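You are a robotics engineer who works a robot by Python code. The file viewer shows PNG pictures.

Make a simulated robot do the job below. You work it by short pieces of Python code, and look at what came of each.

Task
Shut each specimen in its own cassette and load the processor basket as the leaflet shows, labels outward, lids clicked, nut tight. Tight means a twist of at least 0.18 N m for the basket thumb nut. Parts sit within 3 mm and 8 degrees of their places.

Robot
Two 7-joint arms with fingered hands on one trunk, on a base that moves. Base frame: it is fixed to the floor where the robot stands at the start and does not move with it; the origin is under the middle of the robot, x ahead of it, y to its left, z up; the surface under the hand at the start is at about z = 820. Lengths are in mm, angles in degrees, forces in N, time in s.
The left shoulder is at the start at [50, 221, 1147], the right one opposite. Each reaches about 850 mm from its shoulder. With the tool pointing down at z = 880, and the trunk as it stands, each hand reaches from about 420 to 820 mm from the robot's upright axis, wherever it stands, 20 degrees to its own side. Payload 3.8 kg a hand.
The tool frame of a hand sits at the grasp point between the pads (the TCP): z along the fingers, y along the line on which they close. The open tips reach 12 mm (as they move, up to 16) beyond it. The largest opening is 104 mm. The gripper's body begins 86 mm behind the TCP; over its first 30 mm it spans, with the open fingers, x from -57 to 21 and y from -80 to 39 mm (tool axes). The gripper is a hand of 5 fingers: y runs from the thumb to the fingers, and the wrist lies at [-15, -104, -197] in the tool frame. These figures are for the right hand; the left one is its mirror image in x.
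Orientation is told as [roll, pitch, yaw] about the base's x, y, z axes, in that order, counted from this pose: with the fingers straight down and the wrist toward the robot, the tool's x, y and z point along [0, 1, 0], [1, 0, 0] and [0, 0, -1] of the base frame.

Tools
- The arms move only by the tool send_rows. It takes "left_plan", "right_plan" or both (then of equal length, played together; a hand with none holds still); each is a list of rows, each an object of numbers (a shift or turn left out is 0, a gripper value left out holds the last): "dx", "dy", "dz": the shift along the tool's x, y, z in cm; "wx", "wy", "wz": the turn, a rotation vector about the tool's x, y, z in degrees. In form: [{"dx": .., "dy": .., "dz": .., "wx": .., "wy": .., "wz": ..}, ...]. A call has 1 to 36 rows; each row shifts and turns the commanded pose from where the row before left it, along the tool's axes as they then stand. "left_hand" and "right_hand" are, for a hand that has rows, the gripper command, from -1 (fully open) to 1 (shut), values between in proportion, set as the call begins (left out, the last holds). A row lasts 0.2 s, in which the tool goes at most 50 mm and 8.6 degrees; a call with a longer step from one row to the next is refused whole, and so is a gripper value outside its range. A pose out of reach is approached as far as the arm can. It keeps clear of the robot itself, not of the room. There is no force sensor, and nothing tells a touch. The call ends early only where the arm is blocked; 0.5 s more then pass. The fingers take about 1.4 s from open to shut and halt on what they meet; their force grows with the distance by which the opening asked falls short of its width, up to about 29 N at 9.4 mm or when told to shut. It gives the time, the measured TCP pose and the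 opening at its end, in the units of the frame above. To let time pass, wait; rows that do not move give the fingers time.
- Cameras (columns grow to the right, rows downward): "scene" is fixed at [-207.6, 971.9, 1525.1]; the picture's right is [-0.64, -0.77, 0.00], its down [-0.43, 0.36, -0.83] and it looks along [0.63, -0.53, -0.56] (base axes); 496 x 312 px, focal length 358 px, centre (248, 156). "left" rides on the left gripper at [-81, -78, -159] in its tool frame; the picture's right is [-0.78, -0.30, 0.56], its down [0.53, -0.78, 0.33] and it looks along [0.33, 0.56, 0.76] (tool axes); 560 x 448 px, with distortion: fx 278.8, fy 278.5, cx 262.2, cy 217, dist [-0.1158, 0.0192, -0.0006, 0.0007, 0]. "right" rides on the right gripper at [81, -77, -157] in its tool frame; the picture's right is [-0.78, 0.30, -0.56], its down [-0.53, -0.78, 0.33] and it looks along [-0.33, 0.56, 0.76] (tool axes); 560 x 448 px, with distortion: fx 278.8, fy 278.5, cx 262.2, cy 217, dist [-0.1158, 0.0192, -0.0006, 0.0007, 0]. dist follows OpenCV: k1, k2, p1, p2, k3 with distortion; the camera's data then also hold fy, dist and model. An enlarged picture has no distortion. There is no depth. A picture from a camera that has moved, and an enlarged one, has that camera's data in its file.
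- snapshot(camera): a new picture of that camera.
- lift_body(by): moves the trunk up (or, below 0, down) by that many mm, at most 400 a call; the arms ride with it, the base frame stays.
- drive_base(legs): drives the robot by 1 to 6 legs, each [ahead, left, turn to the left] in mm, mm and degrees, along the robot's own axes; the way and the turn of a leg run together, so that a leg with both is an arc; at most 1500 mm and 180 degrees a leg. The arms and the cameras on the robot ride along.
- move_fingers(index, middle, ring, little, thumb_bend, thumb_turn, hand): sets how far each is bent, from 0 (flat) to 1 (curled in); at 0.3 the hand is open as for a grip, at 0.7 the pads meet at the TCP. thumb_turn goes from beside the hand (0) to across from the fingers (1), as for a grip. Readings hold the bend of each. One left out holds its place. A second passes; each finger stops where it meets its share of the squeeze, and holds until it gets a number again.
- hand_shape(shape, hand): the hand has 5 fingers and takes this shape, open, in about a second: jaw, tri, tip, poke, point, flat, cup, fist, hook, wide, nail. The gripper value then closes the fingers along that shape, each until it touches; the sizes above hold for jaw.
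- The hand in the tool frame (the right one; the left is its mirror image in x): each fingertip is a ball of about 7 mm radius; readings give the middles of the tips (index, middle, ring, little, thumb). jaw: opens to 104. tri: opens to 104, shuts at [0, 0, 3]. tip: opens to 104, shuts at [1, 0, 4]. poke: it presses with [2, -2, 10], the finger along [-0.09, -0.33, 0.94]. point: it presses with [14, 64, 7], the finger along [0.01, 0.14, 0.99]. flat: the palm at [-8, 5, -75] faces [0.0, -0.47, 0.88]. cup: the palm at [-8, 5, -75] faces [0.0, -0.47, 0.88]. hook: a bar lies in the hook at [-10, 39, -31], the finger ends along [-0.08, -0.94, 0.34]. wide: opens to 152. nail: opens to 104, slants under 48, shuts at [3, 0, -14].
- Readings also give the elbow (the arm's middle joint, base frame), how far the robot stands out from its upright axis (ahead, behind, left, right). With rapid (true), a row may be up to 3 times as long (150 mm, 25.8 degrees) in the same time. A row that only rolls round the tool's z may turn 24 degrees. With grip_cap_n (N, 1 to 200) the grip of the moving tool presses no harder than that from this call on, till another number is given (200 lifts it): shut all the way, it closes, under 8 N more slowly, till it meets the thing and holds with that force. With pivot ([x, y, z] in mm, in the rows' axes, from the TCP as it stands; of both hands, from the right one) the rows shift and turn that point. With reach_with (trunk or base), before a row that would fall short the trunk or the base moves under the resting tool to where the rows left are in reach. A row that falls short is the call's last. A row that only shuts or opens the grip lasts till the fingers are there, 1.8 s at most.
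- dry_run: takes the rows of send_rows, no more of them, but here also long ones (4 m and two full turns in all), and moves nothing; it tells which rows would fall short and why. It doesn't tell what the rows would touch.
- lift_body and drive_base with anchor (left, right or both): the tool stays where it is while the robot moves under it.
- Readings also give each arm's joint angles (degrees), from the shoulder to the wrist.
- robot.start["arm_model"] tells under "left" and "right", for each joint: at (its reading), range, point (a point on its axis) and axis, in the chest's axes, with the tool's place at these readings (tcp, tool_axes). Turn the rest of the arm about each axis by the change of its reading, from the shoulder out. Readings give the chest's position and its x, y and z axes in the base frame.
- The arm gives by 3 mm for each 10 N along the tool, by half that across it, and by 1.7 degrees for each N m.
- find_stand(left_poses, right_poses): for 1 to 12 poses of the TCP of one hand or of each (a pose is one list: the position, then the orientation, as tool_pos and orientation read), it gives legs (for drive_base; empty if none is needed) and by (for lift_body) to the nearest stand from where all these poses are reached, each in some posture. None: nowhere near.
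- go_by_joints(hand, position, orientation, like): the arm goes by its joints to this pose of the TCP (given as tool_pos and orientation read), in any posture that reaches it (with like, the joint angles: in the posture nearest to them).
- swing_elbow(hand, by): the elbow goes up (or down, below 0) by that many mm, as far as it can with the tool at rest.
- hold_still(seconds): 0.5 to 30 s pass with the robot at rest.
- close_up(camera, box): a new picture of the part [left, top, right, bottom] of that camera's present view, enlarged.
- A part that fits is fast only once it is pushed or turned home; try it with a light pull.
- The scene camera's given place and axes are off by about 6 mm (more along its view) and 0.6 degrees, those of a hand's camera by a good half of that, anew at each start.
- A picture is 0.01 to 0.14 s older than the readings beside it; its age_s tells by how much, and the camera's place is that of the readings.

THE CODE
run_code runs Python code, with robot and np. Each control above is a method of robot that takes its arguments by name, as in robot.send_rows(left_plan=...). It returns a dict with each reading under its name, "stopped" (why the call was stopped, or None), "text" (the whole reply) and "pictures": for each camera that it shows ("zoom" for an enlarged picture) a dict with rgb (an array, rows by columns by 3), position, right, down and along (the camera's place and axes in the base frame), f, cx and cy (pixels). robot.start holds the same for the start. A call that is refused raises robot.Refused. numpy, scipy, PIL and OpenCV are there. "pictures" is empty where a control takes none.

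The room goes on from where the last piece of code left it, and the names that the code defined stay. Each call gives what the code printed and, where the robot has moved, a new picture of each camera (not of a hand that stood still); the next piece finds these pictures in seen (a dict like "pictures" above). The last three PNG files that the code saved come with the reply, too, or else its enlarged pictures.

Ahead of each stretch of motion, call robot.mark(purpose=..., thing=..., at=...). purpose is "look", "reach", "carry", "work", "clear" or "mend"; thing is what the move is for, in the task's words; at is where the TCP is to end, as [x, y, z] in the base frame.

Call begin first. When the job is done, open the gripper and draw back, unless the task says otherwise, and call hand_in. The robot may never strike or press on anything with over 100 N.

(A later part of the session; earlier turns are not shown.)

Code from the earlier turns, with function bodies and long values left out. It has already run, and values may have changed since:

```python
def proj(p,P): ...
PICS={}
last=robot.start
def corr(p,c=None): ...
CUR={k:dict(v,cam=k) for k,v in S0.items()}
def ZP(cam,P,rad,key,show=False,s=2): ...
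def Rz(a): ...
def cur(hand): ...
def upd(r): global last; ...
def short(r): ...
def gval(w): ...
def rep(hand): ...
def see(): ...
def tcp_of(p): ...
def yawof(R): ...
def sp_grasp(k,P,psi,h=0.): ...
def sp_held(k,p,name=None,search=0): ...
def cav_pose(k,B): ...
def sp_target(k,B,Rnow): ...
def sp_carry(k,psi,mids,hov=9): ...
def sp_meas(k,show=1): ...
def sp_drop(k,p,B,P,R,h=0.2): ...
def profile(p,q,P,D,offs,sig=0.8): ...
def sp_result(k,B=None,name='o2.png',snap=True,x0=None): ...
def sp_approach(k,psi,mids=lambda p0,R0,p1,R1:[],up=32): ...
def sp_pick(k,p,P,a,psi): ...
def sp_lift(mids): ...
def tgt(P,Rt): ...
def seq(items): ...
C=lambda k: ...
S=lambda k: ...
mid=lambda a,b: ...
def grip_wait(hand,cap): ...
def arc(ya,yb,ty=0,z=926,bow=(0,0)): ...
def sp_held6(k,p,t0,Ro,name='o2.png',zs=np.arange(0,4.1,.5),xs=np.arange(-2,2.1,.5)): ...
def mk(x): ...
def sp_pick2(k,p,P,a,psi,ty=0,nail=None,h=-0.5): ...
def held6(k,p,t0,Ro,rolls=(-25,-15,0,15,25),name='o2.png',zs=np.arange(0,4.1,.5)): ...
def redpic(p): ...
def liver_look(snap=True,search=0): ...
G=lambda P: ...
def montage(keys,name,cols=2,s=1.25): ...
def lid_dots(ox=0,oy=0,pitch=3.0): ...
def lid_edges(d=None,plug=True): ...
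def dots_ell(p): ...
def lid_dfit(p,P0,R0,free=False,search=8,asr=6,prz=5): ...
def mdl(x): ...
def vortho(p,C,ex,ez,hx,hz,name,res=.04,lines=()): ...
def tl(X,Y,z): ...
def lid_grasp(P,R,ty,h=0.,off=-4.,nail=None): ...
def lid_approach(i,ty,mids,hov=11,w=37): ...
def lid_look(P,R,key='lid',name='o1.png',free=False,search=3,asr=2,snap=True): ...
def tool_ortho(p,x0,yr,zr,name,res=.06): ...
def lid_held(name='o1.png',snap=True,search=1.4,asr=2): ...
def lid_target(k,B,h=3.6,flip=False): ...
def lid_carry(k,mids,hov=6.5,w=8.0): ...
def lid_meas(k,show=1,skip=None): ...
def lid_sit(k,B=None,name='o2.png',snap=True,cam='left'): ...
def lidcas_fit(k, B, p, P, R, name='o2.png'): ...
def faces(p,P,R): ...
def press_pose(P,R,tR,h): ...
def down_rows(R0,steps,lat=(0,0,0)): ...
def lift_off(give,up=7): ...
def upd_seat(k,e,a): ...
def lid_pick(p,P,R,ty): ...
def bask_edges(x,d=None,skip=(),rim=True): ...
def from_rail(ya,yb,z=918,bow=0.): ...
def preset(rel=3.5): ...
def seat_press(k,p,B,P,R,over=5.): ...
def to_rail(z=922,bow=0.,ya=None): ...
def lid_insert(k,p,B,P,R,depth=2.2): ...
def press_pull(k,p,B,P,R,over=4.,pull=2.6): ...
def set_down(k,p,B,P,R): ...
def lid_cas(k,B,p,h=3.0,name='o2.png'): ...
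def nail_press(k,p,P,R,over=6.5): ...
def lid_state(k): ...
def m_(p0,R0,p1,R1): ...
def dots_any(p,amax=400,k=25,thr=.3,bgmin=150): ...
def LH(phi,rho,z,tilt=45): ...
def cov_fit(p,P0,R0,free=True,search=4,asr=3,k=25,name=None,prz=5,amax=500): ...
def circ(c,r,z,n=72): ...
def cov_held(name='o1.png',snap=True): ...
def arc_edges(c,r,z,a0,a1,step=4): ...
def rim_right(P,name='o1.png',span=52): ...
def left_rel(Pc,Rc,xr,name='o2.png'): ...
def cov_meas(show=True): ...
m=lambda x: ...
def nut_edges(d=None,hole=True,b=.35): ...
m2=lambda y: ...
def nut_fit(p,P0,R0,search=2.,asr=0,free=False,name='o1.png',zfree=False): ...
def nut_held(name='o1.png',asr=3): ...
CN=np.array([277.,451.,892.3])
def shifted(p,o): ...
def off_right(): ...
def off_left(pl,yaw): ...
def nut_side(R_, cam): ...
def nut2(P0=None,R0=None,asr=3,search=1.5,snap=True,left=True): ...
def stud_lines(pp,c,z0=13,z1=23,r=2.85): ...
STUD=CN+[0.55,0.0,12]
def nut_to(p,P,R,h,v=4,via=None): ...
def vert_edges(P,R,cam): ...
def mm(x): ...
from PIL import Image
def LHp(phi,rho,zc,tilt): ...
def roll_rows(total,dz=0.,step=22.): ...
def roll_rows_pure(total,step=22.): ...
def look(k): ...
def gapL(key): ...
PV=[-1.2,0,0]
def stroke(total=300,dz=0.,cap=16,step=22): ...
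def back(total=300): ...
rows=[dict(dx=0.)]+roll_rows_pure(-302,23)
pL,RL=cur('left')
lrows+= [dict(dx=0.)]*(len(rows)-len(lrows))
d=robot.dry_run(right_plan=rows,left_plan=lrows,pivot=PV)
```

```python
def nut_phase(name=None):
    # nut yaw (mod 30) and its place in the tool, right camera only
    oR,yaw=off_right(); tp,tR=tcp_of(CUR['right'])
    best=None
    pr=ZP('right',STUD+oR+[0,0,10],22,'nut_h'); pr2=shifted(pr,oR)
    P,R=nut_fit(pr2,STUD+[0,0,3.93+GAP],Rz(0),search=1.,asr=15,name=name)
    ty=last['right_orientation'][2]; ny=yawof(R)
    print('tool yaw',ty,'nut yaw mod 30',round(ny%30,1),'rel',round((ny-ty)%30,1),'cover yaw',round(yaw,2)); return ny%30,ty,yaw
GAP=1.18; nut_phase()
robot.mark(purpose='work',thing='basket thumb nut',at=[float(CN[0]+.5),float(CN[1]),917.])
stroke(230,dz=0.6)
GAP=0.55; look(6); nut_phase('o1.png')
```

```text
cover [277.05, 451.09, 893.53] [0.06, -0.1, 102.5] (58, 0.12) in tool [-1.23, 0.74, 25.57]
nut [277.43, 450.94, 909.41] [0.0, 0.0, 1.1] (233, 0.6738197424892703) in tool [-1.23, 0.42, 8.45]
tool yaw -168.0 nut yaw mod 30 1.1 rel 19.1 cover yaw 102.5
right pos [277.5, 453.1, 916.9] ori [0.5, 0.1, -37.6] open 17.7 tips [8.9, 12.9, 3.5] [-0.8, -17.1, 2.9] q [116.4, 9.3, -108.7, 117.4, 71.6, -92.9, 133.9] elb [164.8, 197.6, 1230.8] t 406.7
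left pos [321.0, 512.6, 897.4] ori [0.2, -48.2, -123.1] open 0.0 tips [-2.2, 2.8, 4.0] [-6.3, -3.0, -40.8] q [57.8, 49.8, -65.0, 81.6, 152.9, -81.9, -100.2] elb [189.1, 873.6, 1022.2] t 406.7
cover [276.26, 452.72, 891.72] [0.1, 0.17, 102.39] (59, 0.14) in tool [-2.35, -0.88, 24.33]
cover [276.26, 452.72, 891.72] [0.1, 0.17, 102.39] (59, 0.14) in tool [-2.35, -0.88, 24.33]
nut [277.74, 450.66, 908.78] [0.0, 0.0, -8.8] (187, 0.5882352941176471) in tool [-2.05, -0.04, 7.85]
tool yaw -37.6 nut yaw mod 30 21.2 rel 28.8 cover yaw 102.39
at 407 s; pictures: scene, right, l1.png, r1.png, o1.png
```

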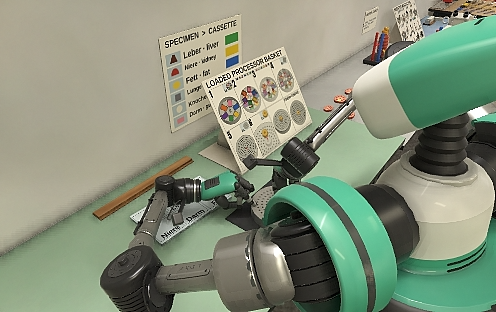

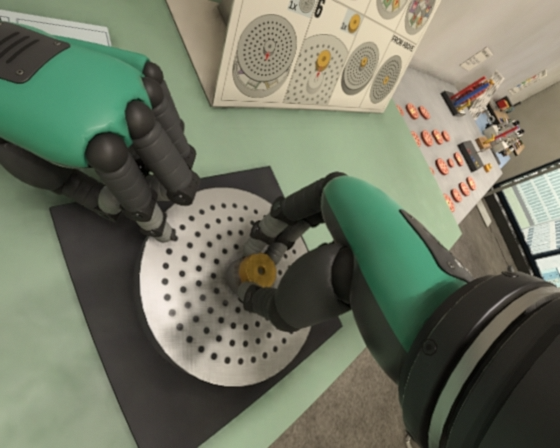

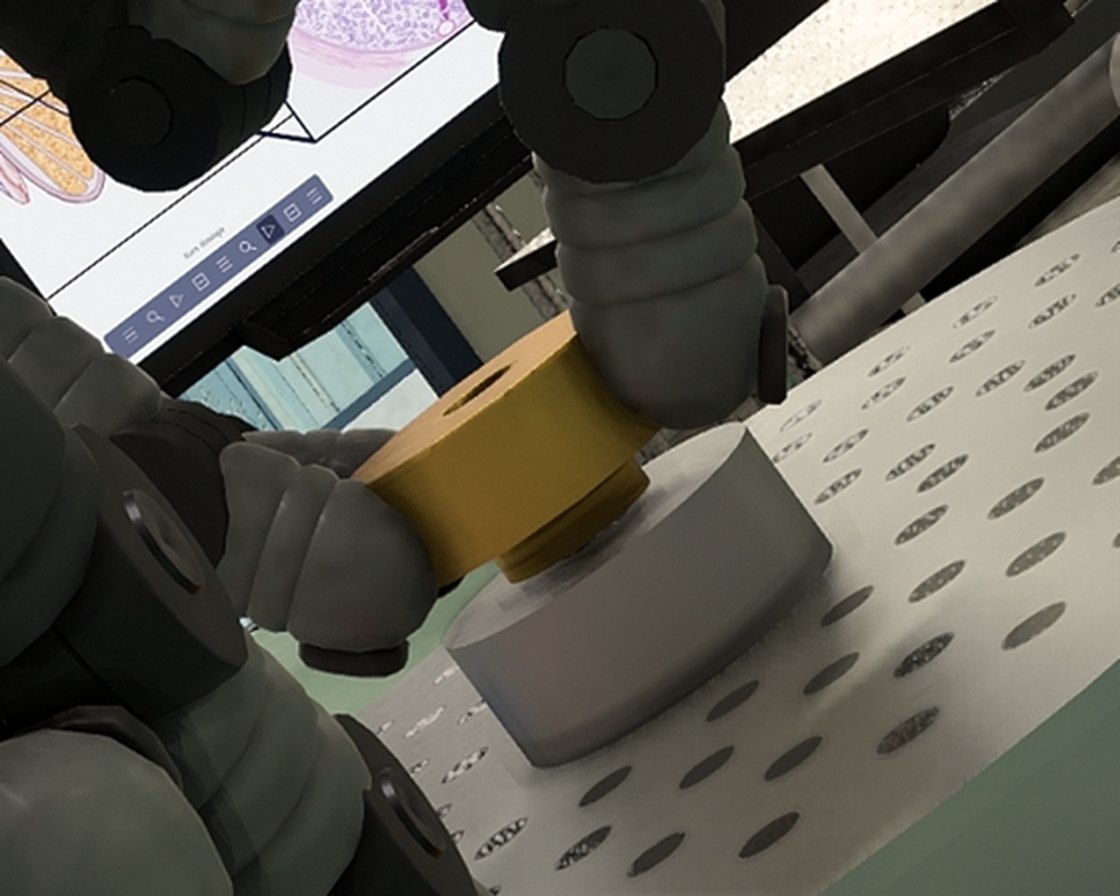

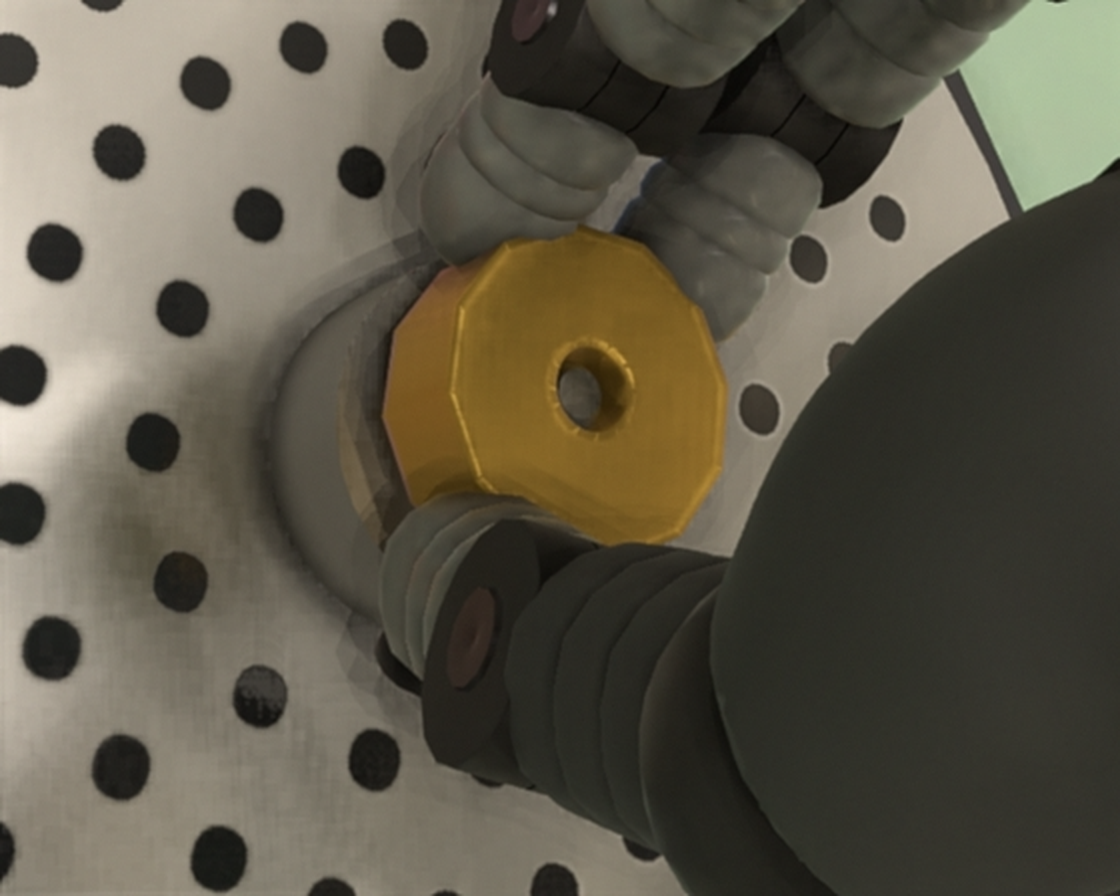

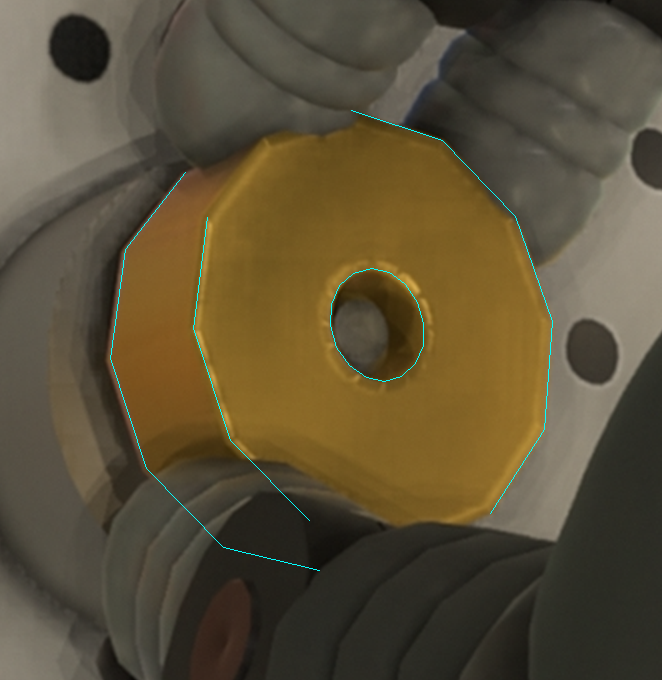

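```python
pr2,P,Rn=nut2(P0=STUD+[0,0,3.9+0.6],R0=Rz(21.2),asr=3,search=1.,snap=False)
def cropL(key,name=None):
    pl=PICS[key]; oL=off_left(pl,102.45); q=corr(shifted(pl,oL)); uv=proj(q,np.array([CN+[0,0,12]]))[0]
    return Image.fromarray(pl['rgb']).transform((600,600),Image.EXTENT,(uv[0]-60,uv[1]-70,uv[0]+60,uv[1]+50),Image.BICUBIC)
im=Image.new('RGB',(1200,600)); im.paste(cropL('Lnut3'),(0,0)); im.paste(cropL('Lnut6'),(600,0)); im.save('cmp.png')
```

```text
cover [276.26, 452.72, 891.72] [0.1, 0.17, 102.39] (59, 0.14) in tool [-2.35, -0.88, 24.32]
nut [277.72, 450.69, 908.8] [0.0, 0.0, 21.0] (186, 0.6021505376344086) in tool [-2.04, -0.07, 7.83]
nut collar foot rel. to hub top [0.79, -0.42, 0.46] tilt [-0.3, 0.0] yaw 21.5 (278, 0.6762589928057554) in tool [-2.1, 0.03, 7.94] cover yaw 102.39
at 407 s; pictures: o1.png, o2.png, cmp.png
```

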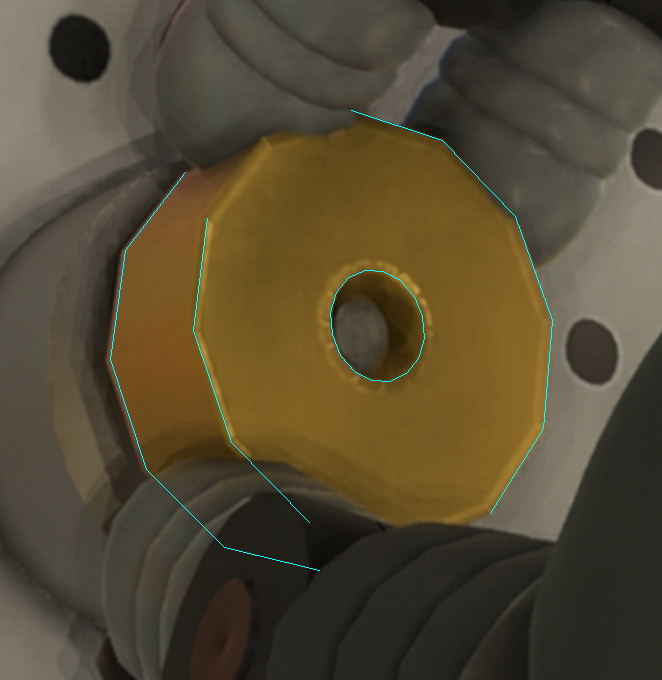

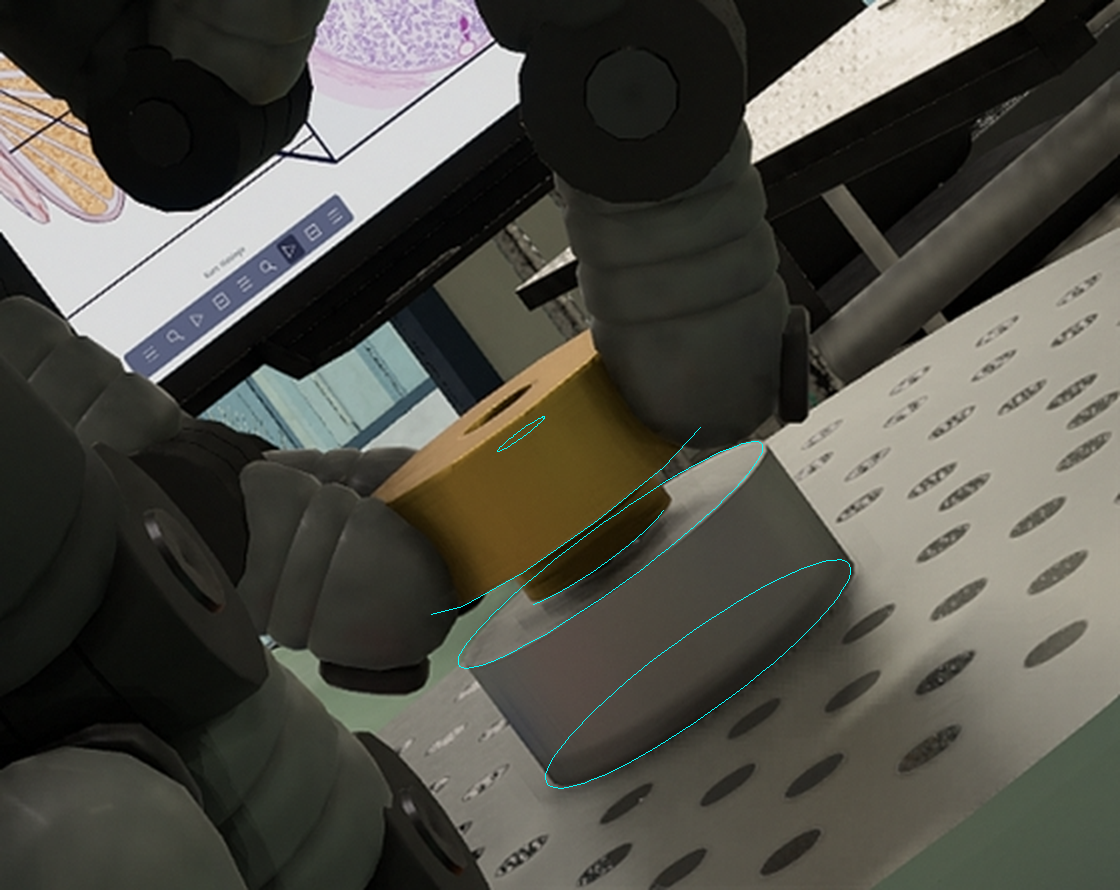

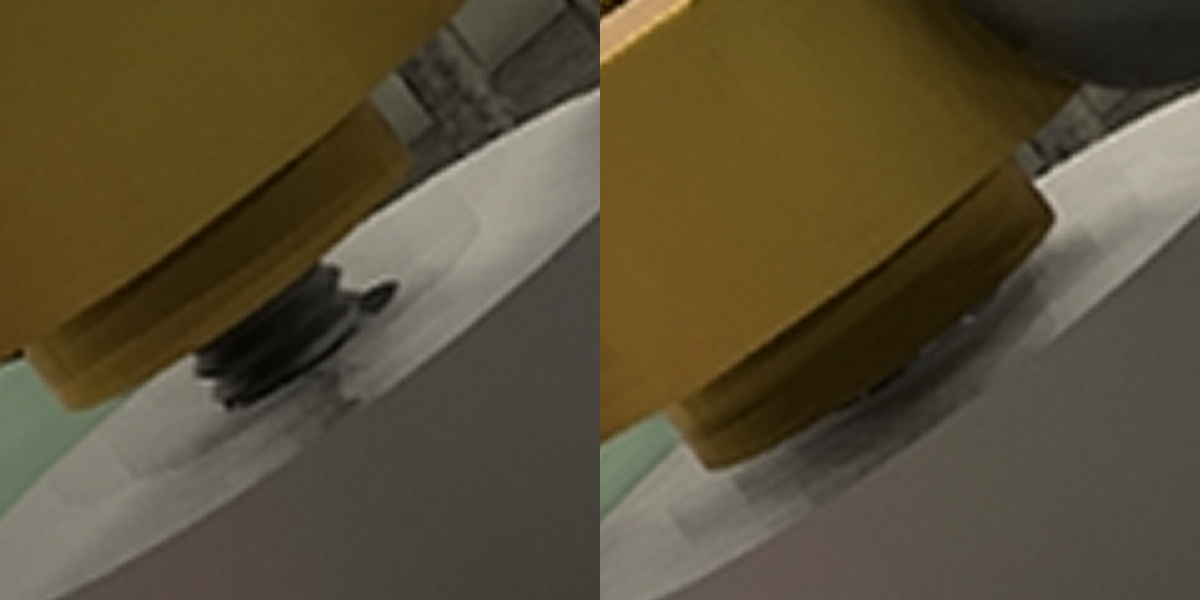

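```python
r=upd(robot.send_rows(right_plan=roll_rows_pure(72,20),pivot=PV)); rep('right')
GAP=0.35; look(7); nut_phase('o1.png')
```

```text
right pos [278.8, 451.6, 917.0] ori [-0.1, 0.1, -109.8] open 18.1 tips [9.3, 14.2, 4.6] [2.3, -16.3, 3.4] q [131.8, -15.0, -128.2, 85.4, 130.7, -91.0, 172.6] elb [149.3, 320.7, 1289.3] t 408.5
cover [277.3, 452.9, 892.26] [0.2, -0.07, 102.3] (54, 0.12) in tool [-2.2, 0.26, 23.98]
cover [277.3, 452.9, 892.27] [0.2, -0.07, 102.3] (54, 0.12) in tool [-2.2, 0.26, 23.98]
nut [277.43, 450.66, 908.58] [0.0, 0.0, 3.6] (206, 0.6067961165048543) in tool [-1.71, 0.48, 7.7]
tool yaw -109.8 nut yaw mod 30 3.6 rel 23.4 cover yaw 102.3
at 408 s; pictures: scene, right, l1.png, r1.png, o1.png
```

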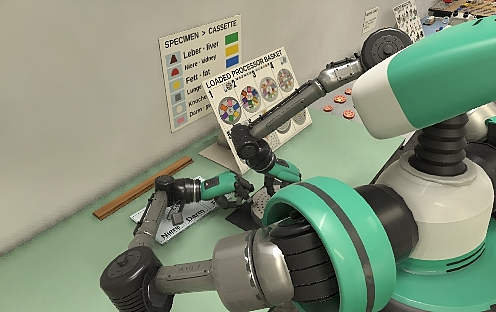

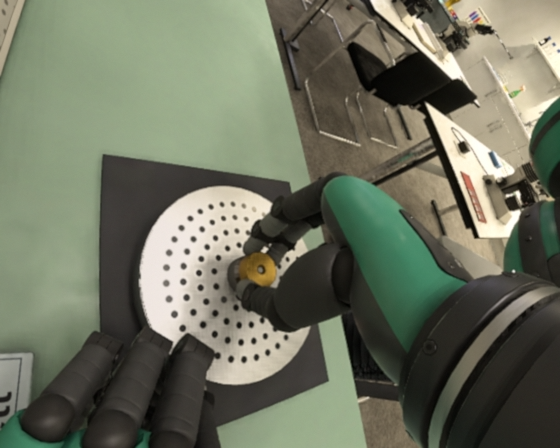

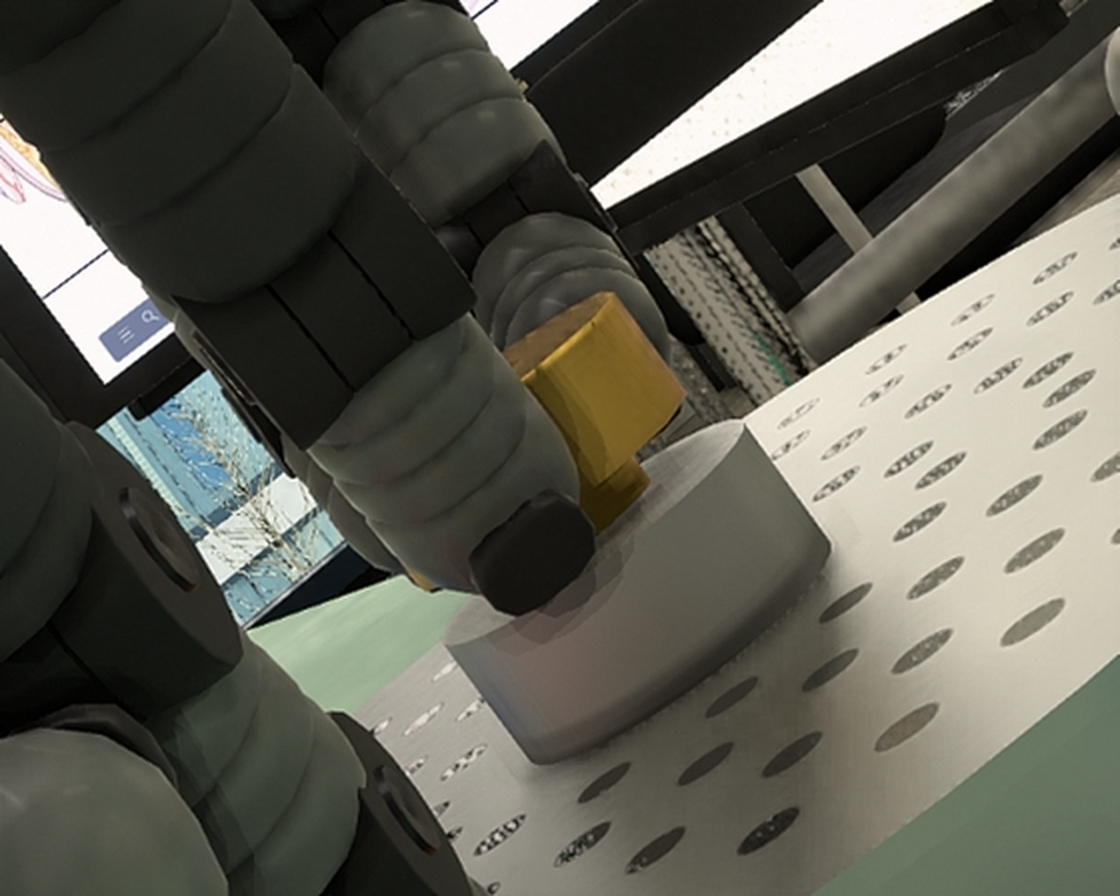

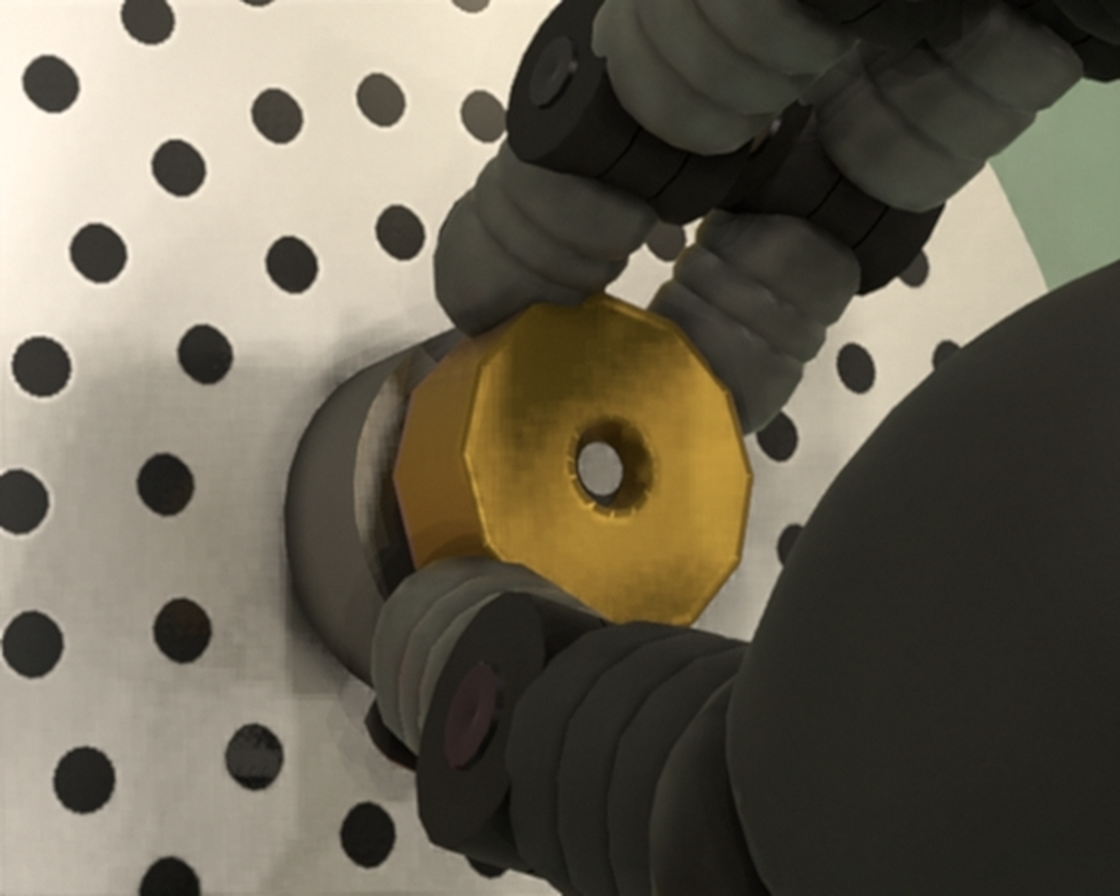

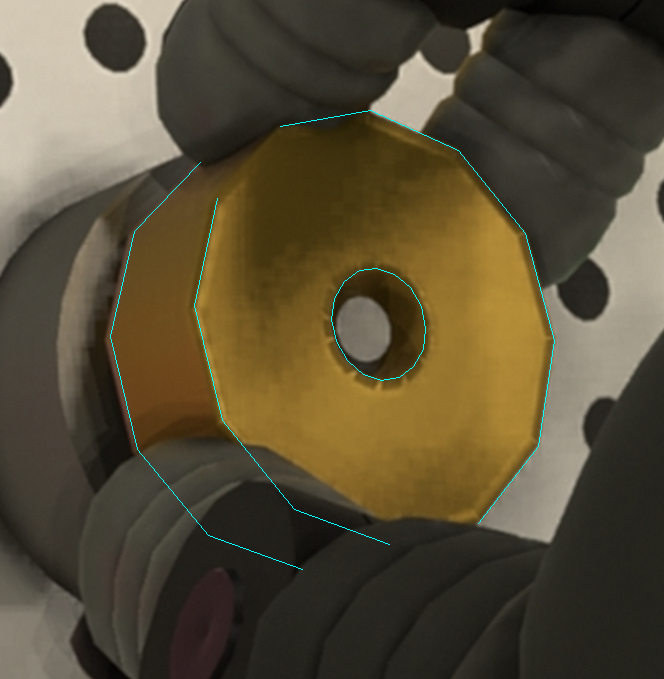

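```python
back(302)
see()
pr2,P,Rn=nut2(P0=STUD+[0,0,3.9+0.4],R0=Rz(3.6),asr=15,search=1.,snap=False)
ZP('left',CN+[0,0,20],28,'Lnut8')
im=Image.new('RGB',(1200,600)); im.paste(cropL('Lnut6'),(0,0)); im.paste(cropL('Lnut8'),(600,0)); im.save('cmp.png')
```

```text
right pos [276.7, 451.5, 916.6] ori [-0.2, -0.1, -168.1] open 39.1 tips [9.3, 25.8, 4.4] [0.0, -27.0, 2.5] q [101.2, 3.6, -99.3, 74.7, 123.0, -107.2, -131.0] elb [182.2, 222.2, 1158.1] t 413.7
left pos [321.0, 512.8, 897.3] ori [0.2, -48.2, -123.1] open 0.0 tips [-2.2, 2.8, 4.0] [-6.3, -3.0, -40.8] q [57.7, 50.0, -64.6, 82.1, 152.8, -81.8, -99.8] elb [190.5, 871.7, 1019.4] t 413.7
cover [277.62, 452.06, 892.37] [-0.02, -0.11, 102.42] (58, 0.13) in tool [-0.9, 0.23, 24.4]
nut [277.43, 450.9, 908.6] [0.0, 0.0, 3.9] (233, 0.630901287553648) in tool [-0.82, -0.12, 8.1]
nut collar foot rel. to hub top [0.4, -0.09, 0.26] tilt [-0.2, 0.1] yaw 4.0 (328, 0.698170731707317) in tool [-0.85, -0.08, 8.21] cover yaw 102.42
at 414 s; pictures: scene, right, o1.png, o2.png, cmp.png
```

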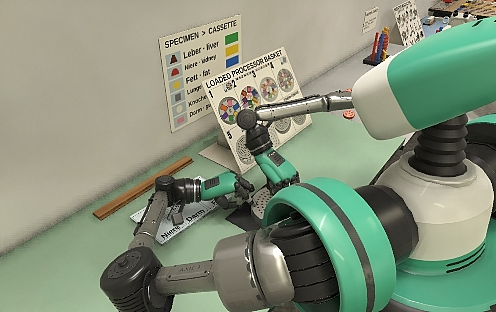

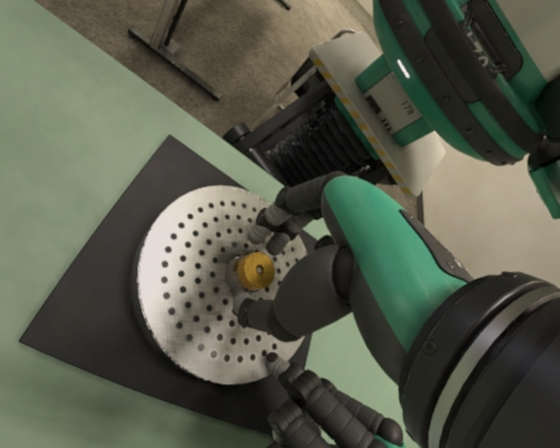

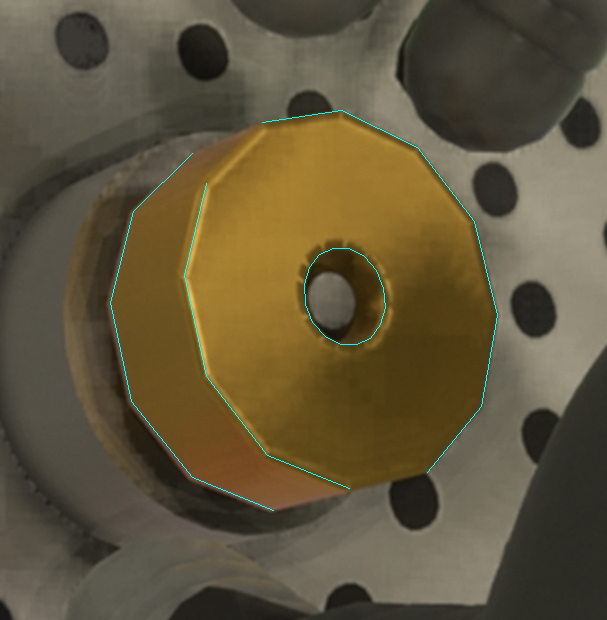

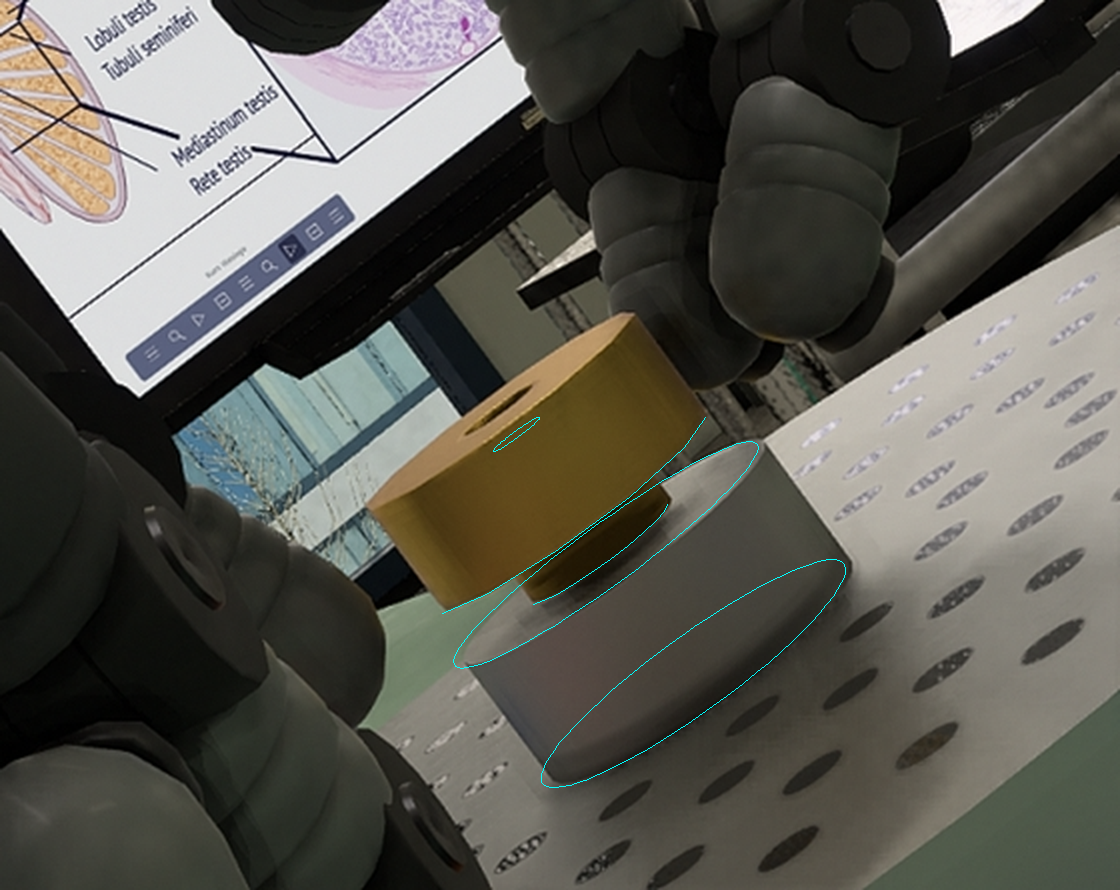

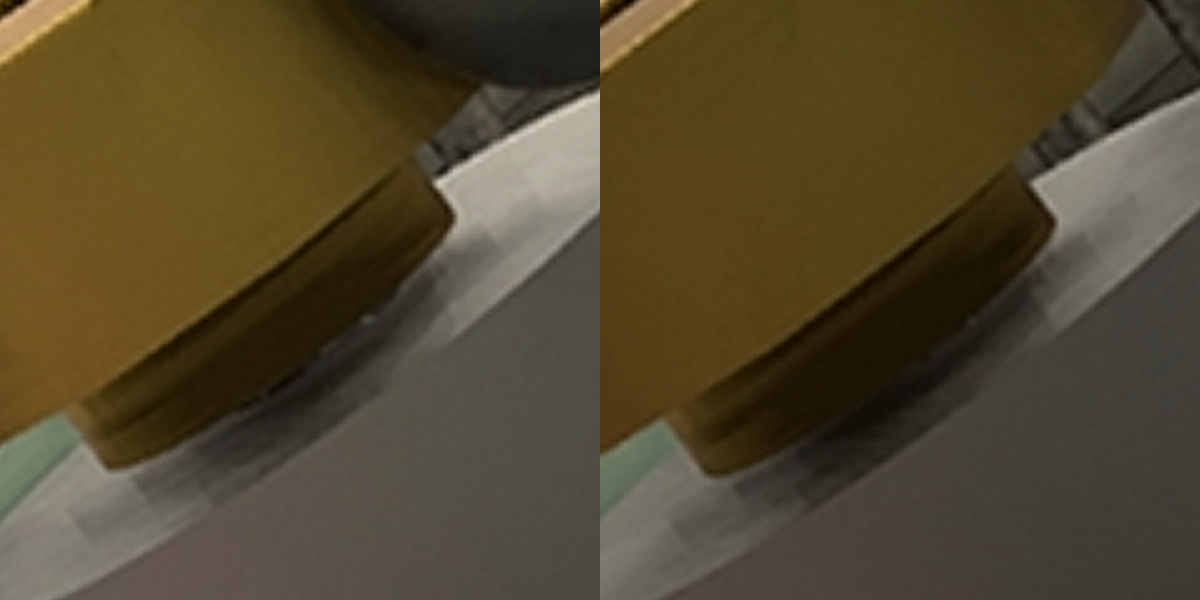

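```python
GAP=0.26; nut_phase()
robot.mark(purpose='work',thing='basket thumb nut',at=[float(CN[0]+.5),float(CN[1]),916.5])
stroke(105,cap=20,step=20)
GAP=0.05; look(9); nut_phase('o1.png'); print(last['right_fingertips'])
```

```text
cover [277.62, 452.06, 892.37] [-0.02, -0.11, 102.42] (58, 0.13) in tool [-0.9, 0.23, 24.4]
nut [277.35, 450.96, 908.49] [0.0, 0.0, 4.0] (233, 0.6437768240343348) in tool [-0.9, -0.06, 8.21]
tool yaw -168.1 nut yaw mod 30 4.0 rel 22.1 cover yaw 102.42
right pos [276.3, 451.1, 915.4] ori [0.2, -0.3, 87.1] open 18.0 tips [8.5, 13.9, 3.6] [-1.2, -17.1, 2.0] q [109.5, 35.4, -108.0, 110.9, 116.9, -43.9, -36.9] elb [109.1, 79.2, 1187.9] t 416.8
left pos [320.7, 512.6, 897.2] ori [0.2, -48.2, -123.0] open 0.0 tips [-2.2, 2.8, 4.0] [-6.3, -3.0, -40.8] q [57.6, 49.7, -64.7, 81.7, 152.8, -82.0, -100.0] elb [190.1, 872.6, 1020.5] t 416.8
cover [276.74, 452.38, 892.47] [-0.09, 0.0, 102.34] (65, 0.11) in tool [-0.68, -0.02, 23.35]
cover [276.74, 452.38, 892.47] [-0.09, 0.0, 102.34] (65, 0.11) in tool [-0.68, -0.02, 23.35]
nut [277.76, 450.93, 908.28] [0.0, 0.0, -7.8] (210, 0.5476190476190477) in tool [-1.41, 0.08, 7.37]
tool yaw 87.1 nut yaw mod 30 22.2 rel 25.1 cover yaw 102.34
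[[8.5, 13.9, 3.6], [-10.0, 16.0, 3.3], [-25.0, -4.7, -64.8], [-37.3, -6.2, -69.6], [-1.2, -17.1, 2.0]]
at 417 s; pictures: scene, right, l1.png, r1.png, o1.png
```

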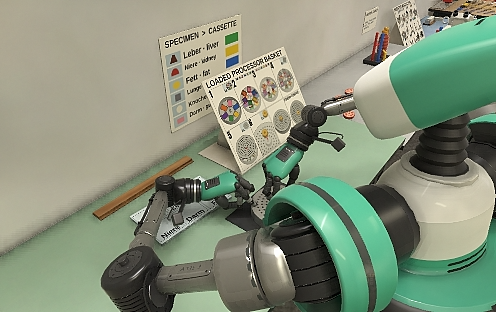

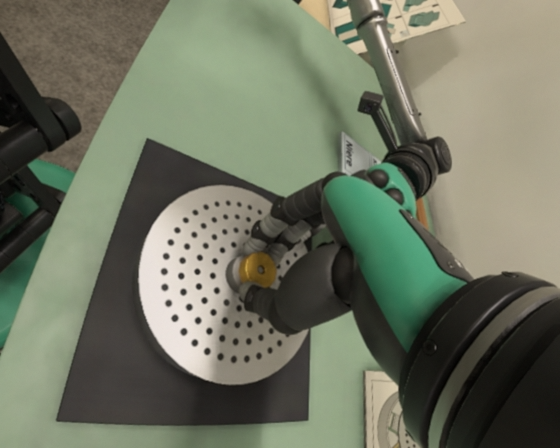

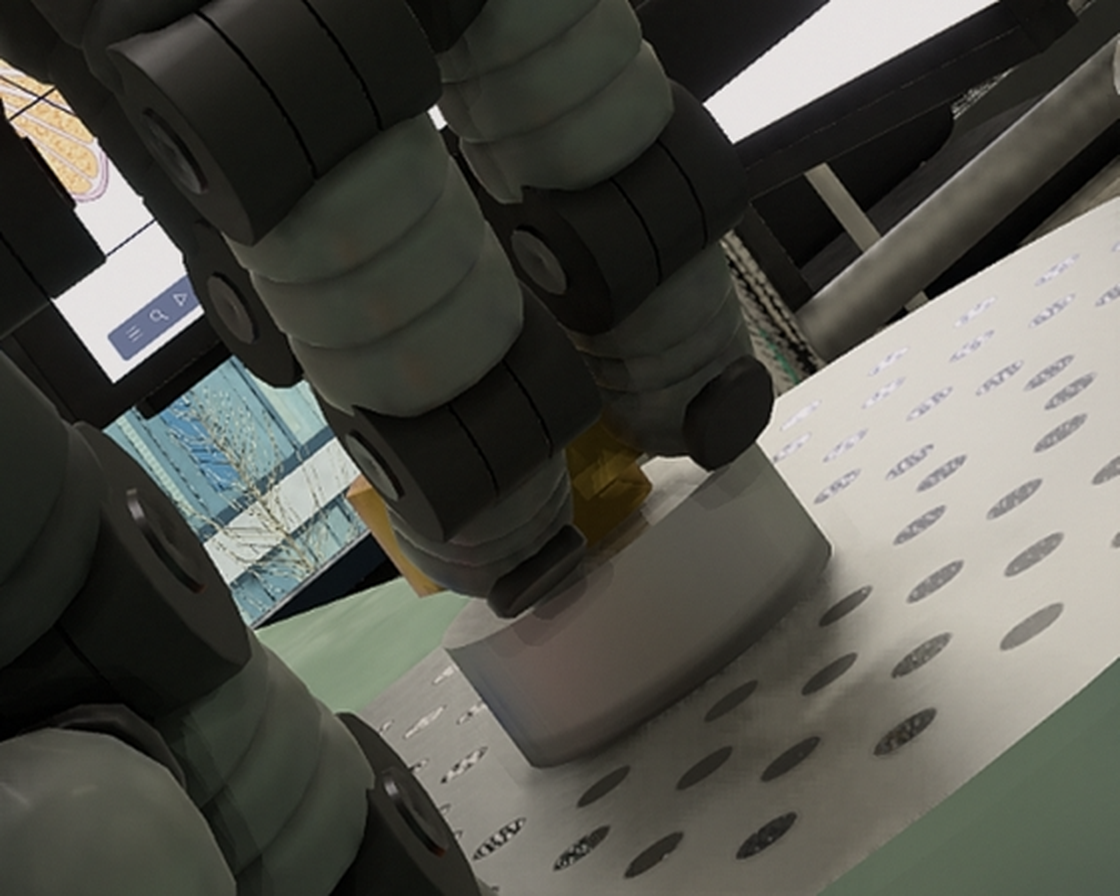

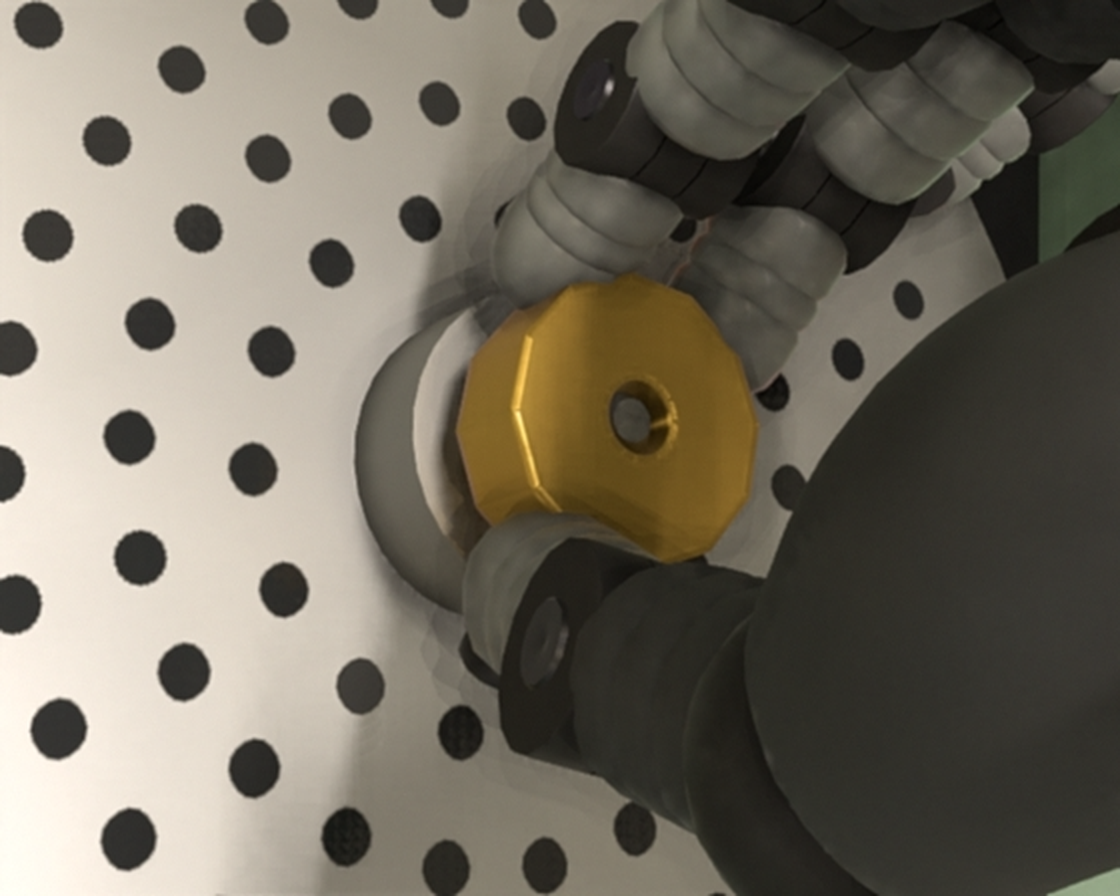

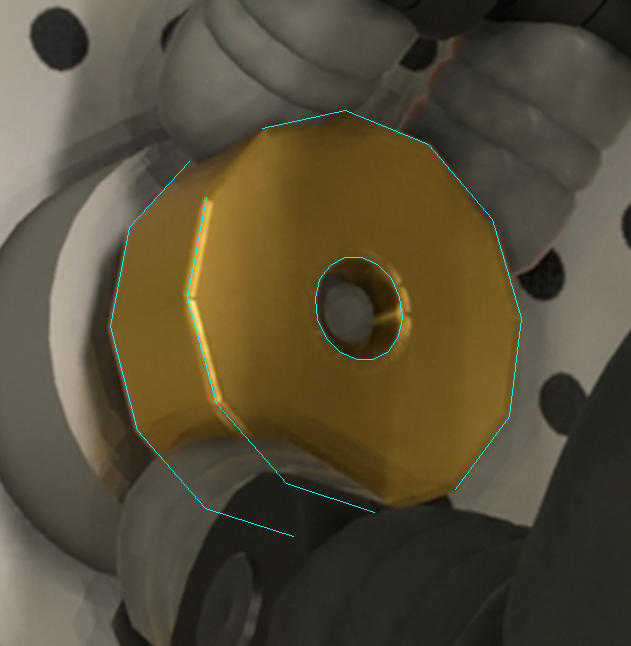

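```python
r=upd(robot.send_rows(right_plan=roll_rows_pure(45,15),pivot=PV)); rep('right'); rep('left')
GAP=0.0; look(10); nut_phase('o1.png'); print(last['right_fingertips'])
```

```text
right pos [277.5, 452.3, 917.6] ori [0.3, -0.2, 42.3] open 16.8 tips [8.5, 14.0, 4.5] [-0.5, -17.3, 1.9] q [119.7, 34.5, -116.8, 126.4, 66.7, -39.7, 50.8] elb [102.8, 81.2, 1232.1] t 418.1
left pos [320.6, 512.5, 897.4] ori [0.2, -48.1, -123.0] open 0.0 tips [-2.2, 2.8, 4.0] [-6.3, -3.0, -40.8] q [57.5, 49.7, -64.7, 81.5, 152.7, -82.0, -100.1] elb [189.1, 872.3, 1021.6] t 418.1
cover [275.69, 451.96, 892.14] [-0.12, 0.09, 102.53] (61, 0.11) in tool [-0.54, -0.9, 23.82]
cover [275.69, 451.96, 892.14] [-0.12, 0.09, 102.54] (61, 0.11) in tool [-0.54, -0.9, 23.82]
nut [277.53, 450.66, 908.23] [0.0, 0.0, -18.6] (177, 0.3502824858757062) in tool [-1.08, -0.63, 7.89]
tool yaw 42.3 nut yaw mod 30 11.4 rel 29.1 cover yaw 102.54
[[8.5, 14.0, 4.5], [-9.7, 15.4, 3.0], [-24.5, -4.8, -66.7], [-37.3, -6.2, -69.6], [-0.5, -17.3, 1.9]]
at 418 s; pictures: scene, right, l1.png, r1.png, o1.png
```

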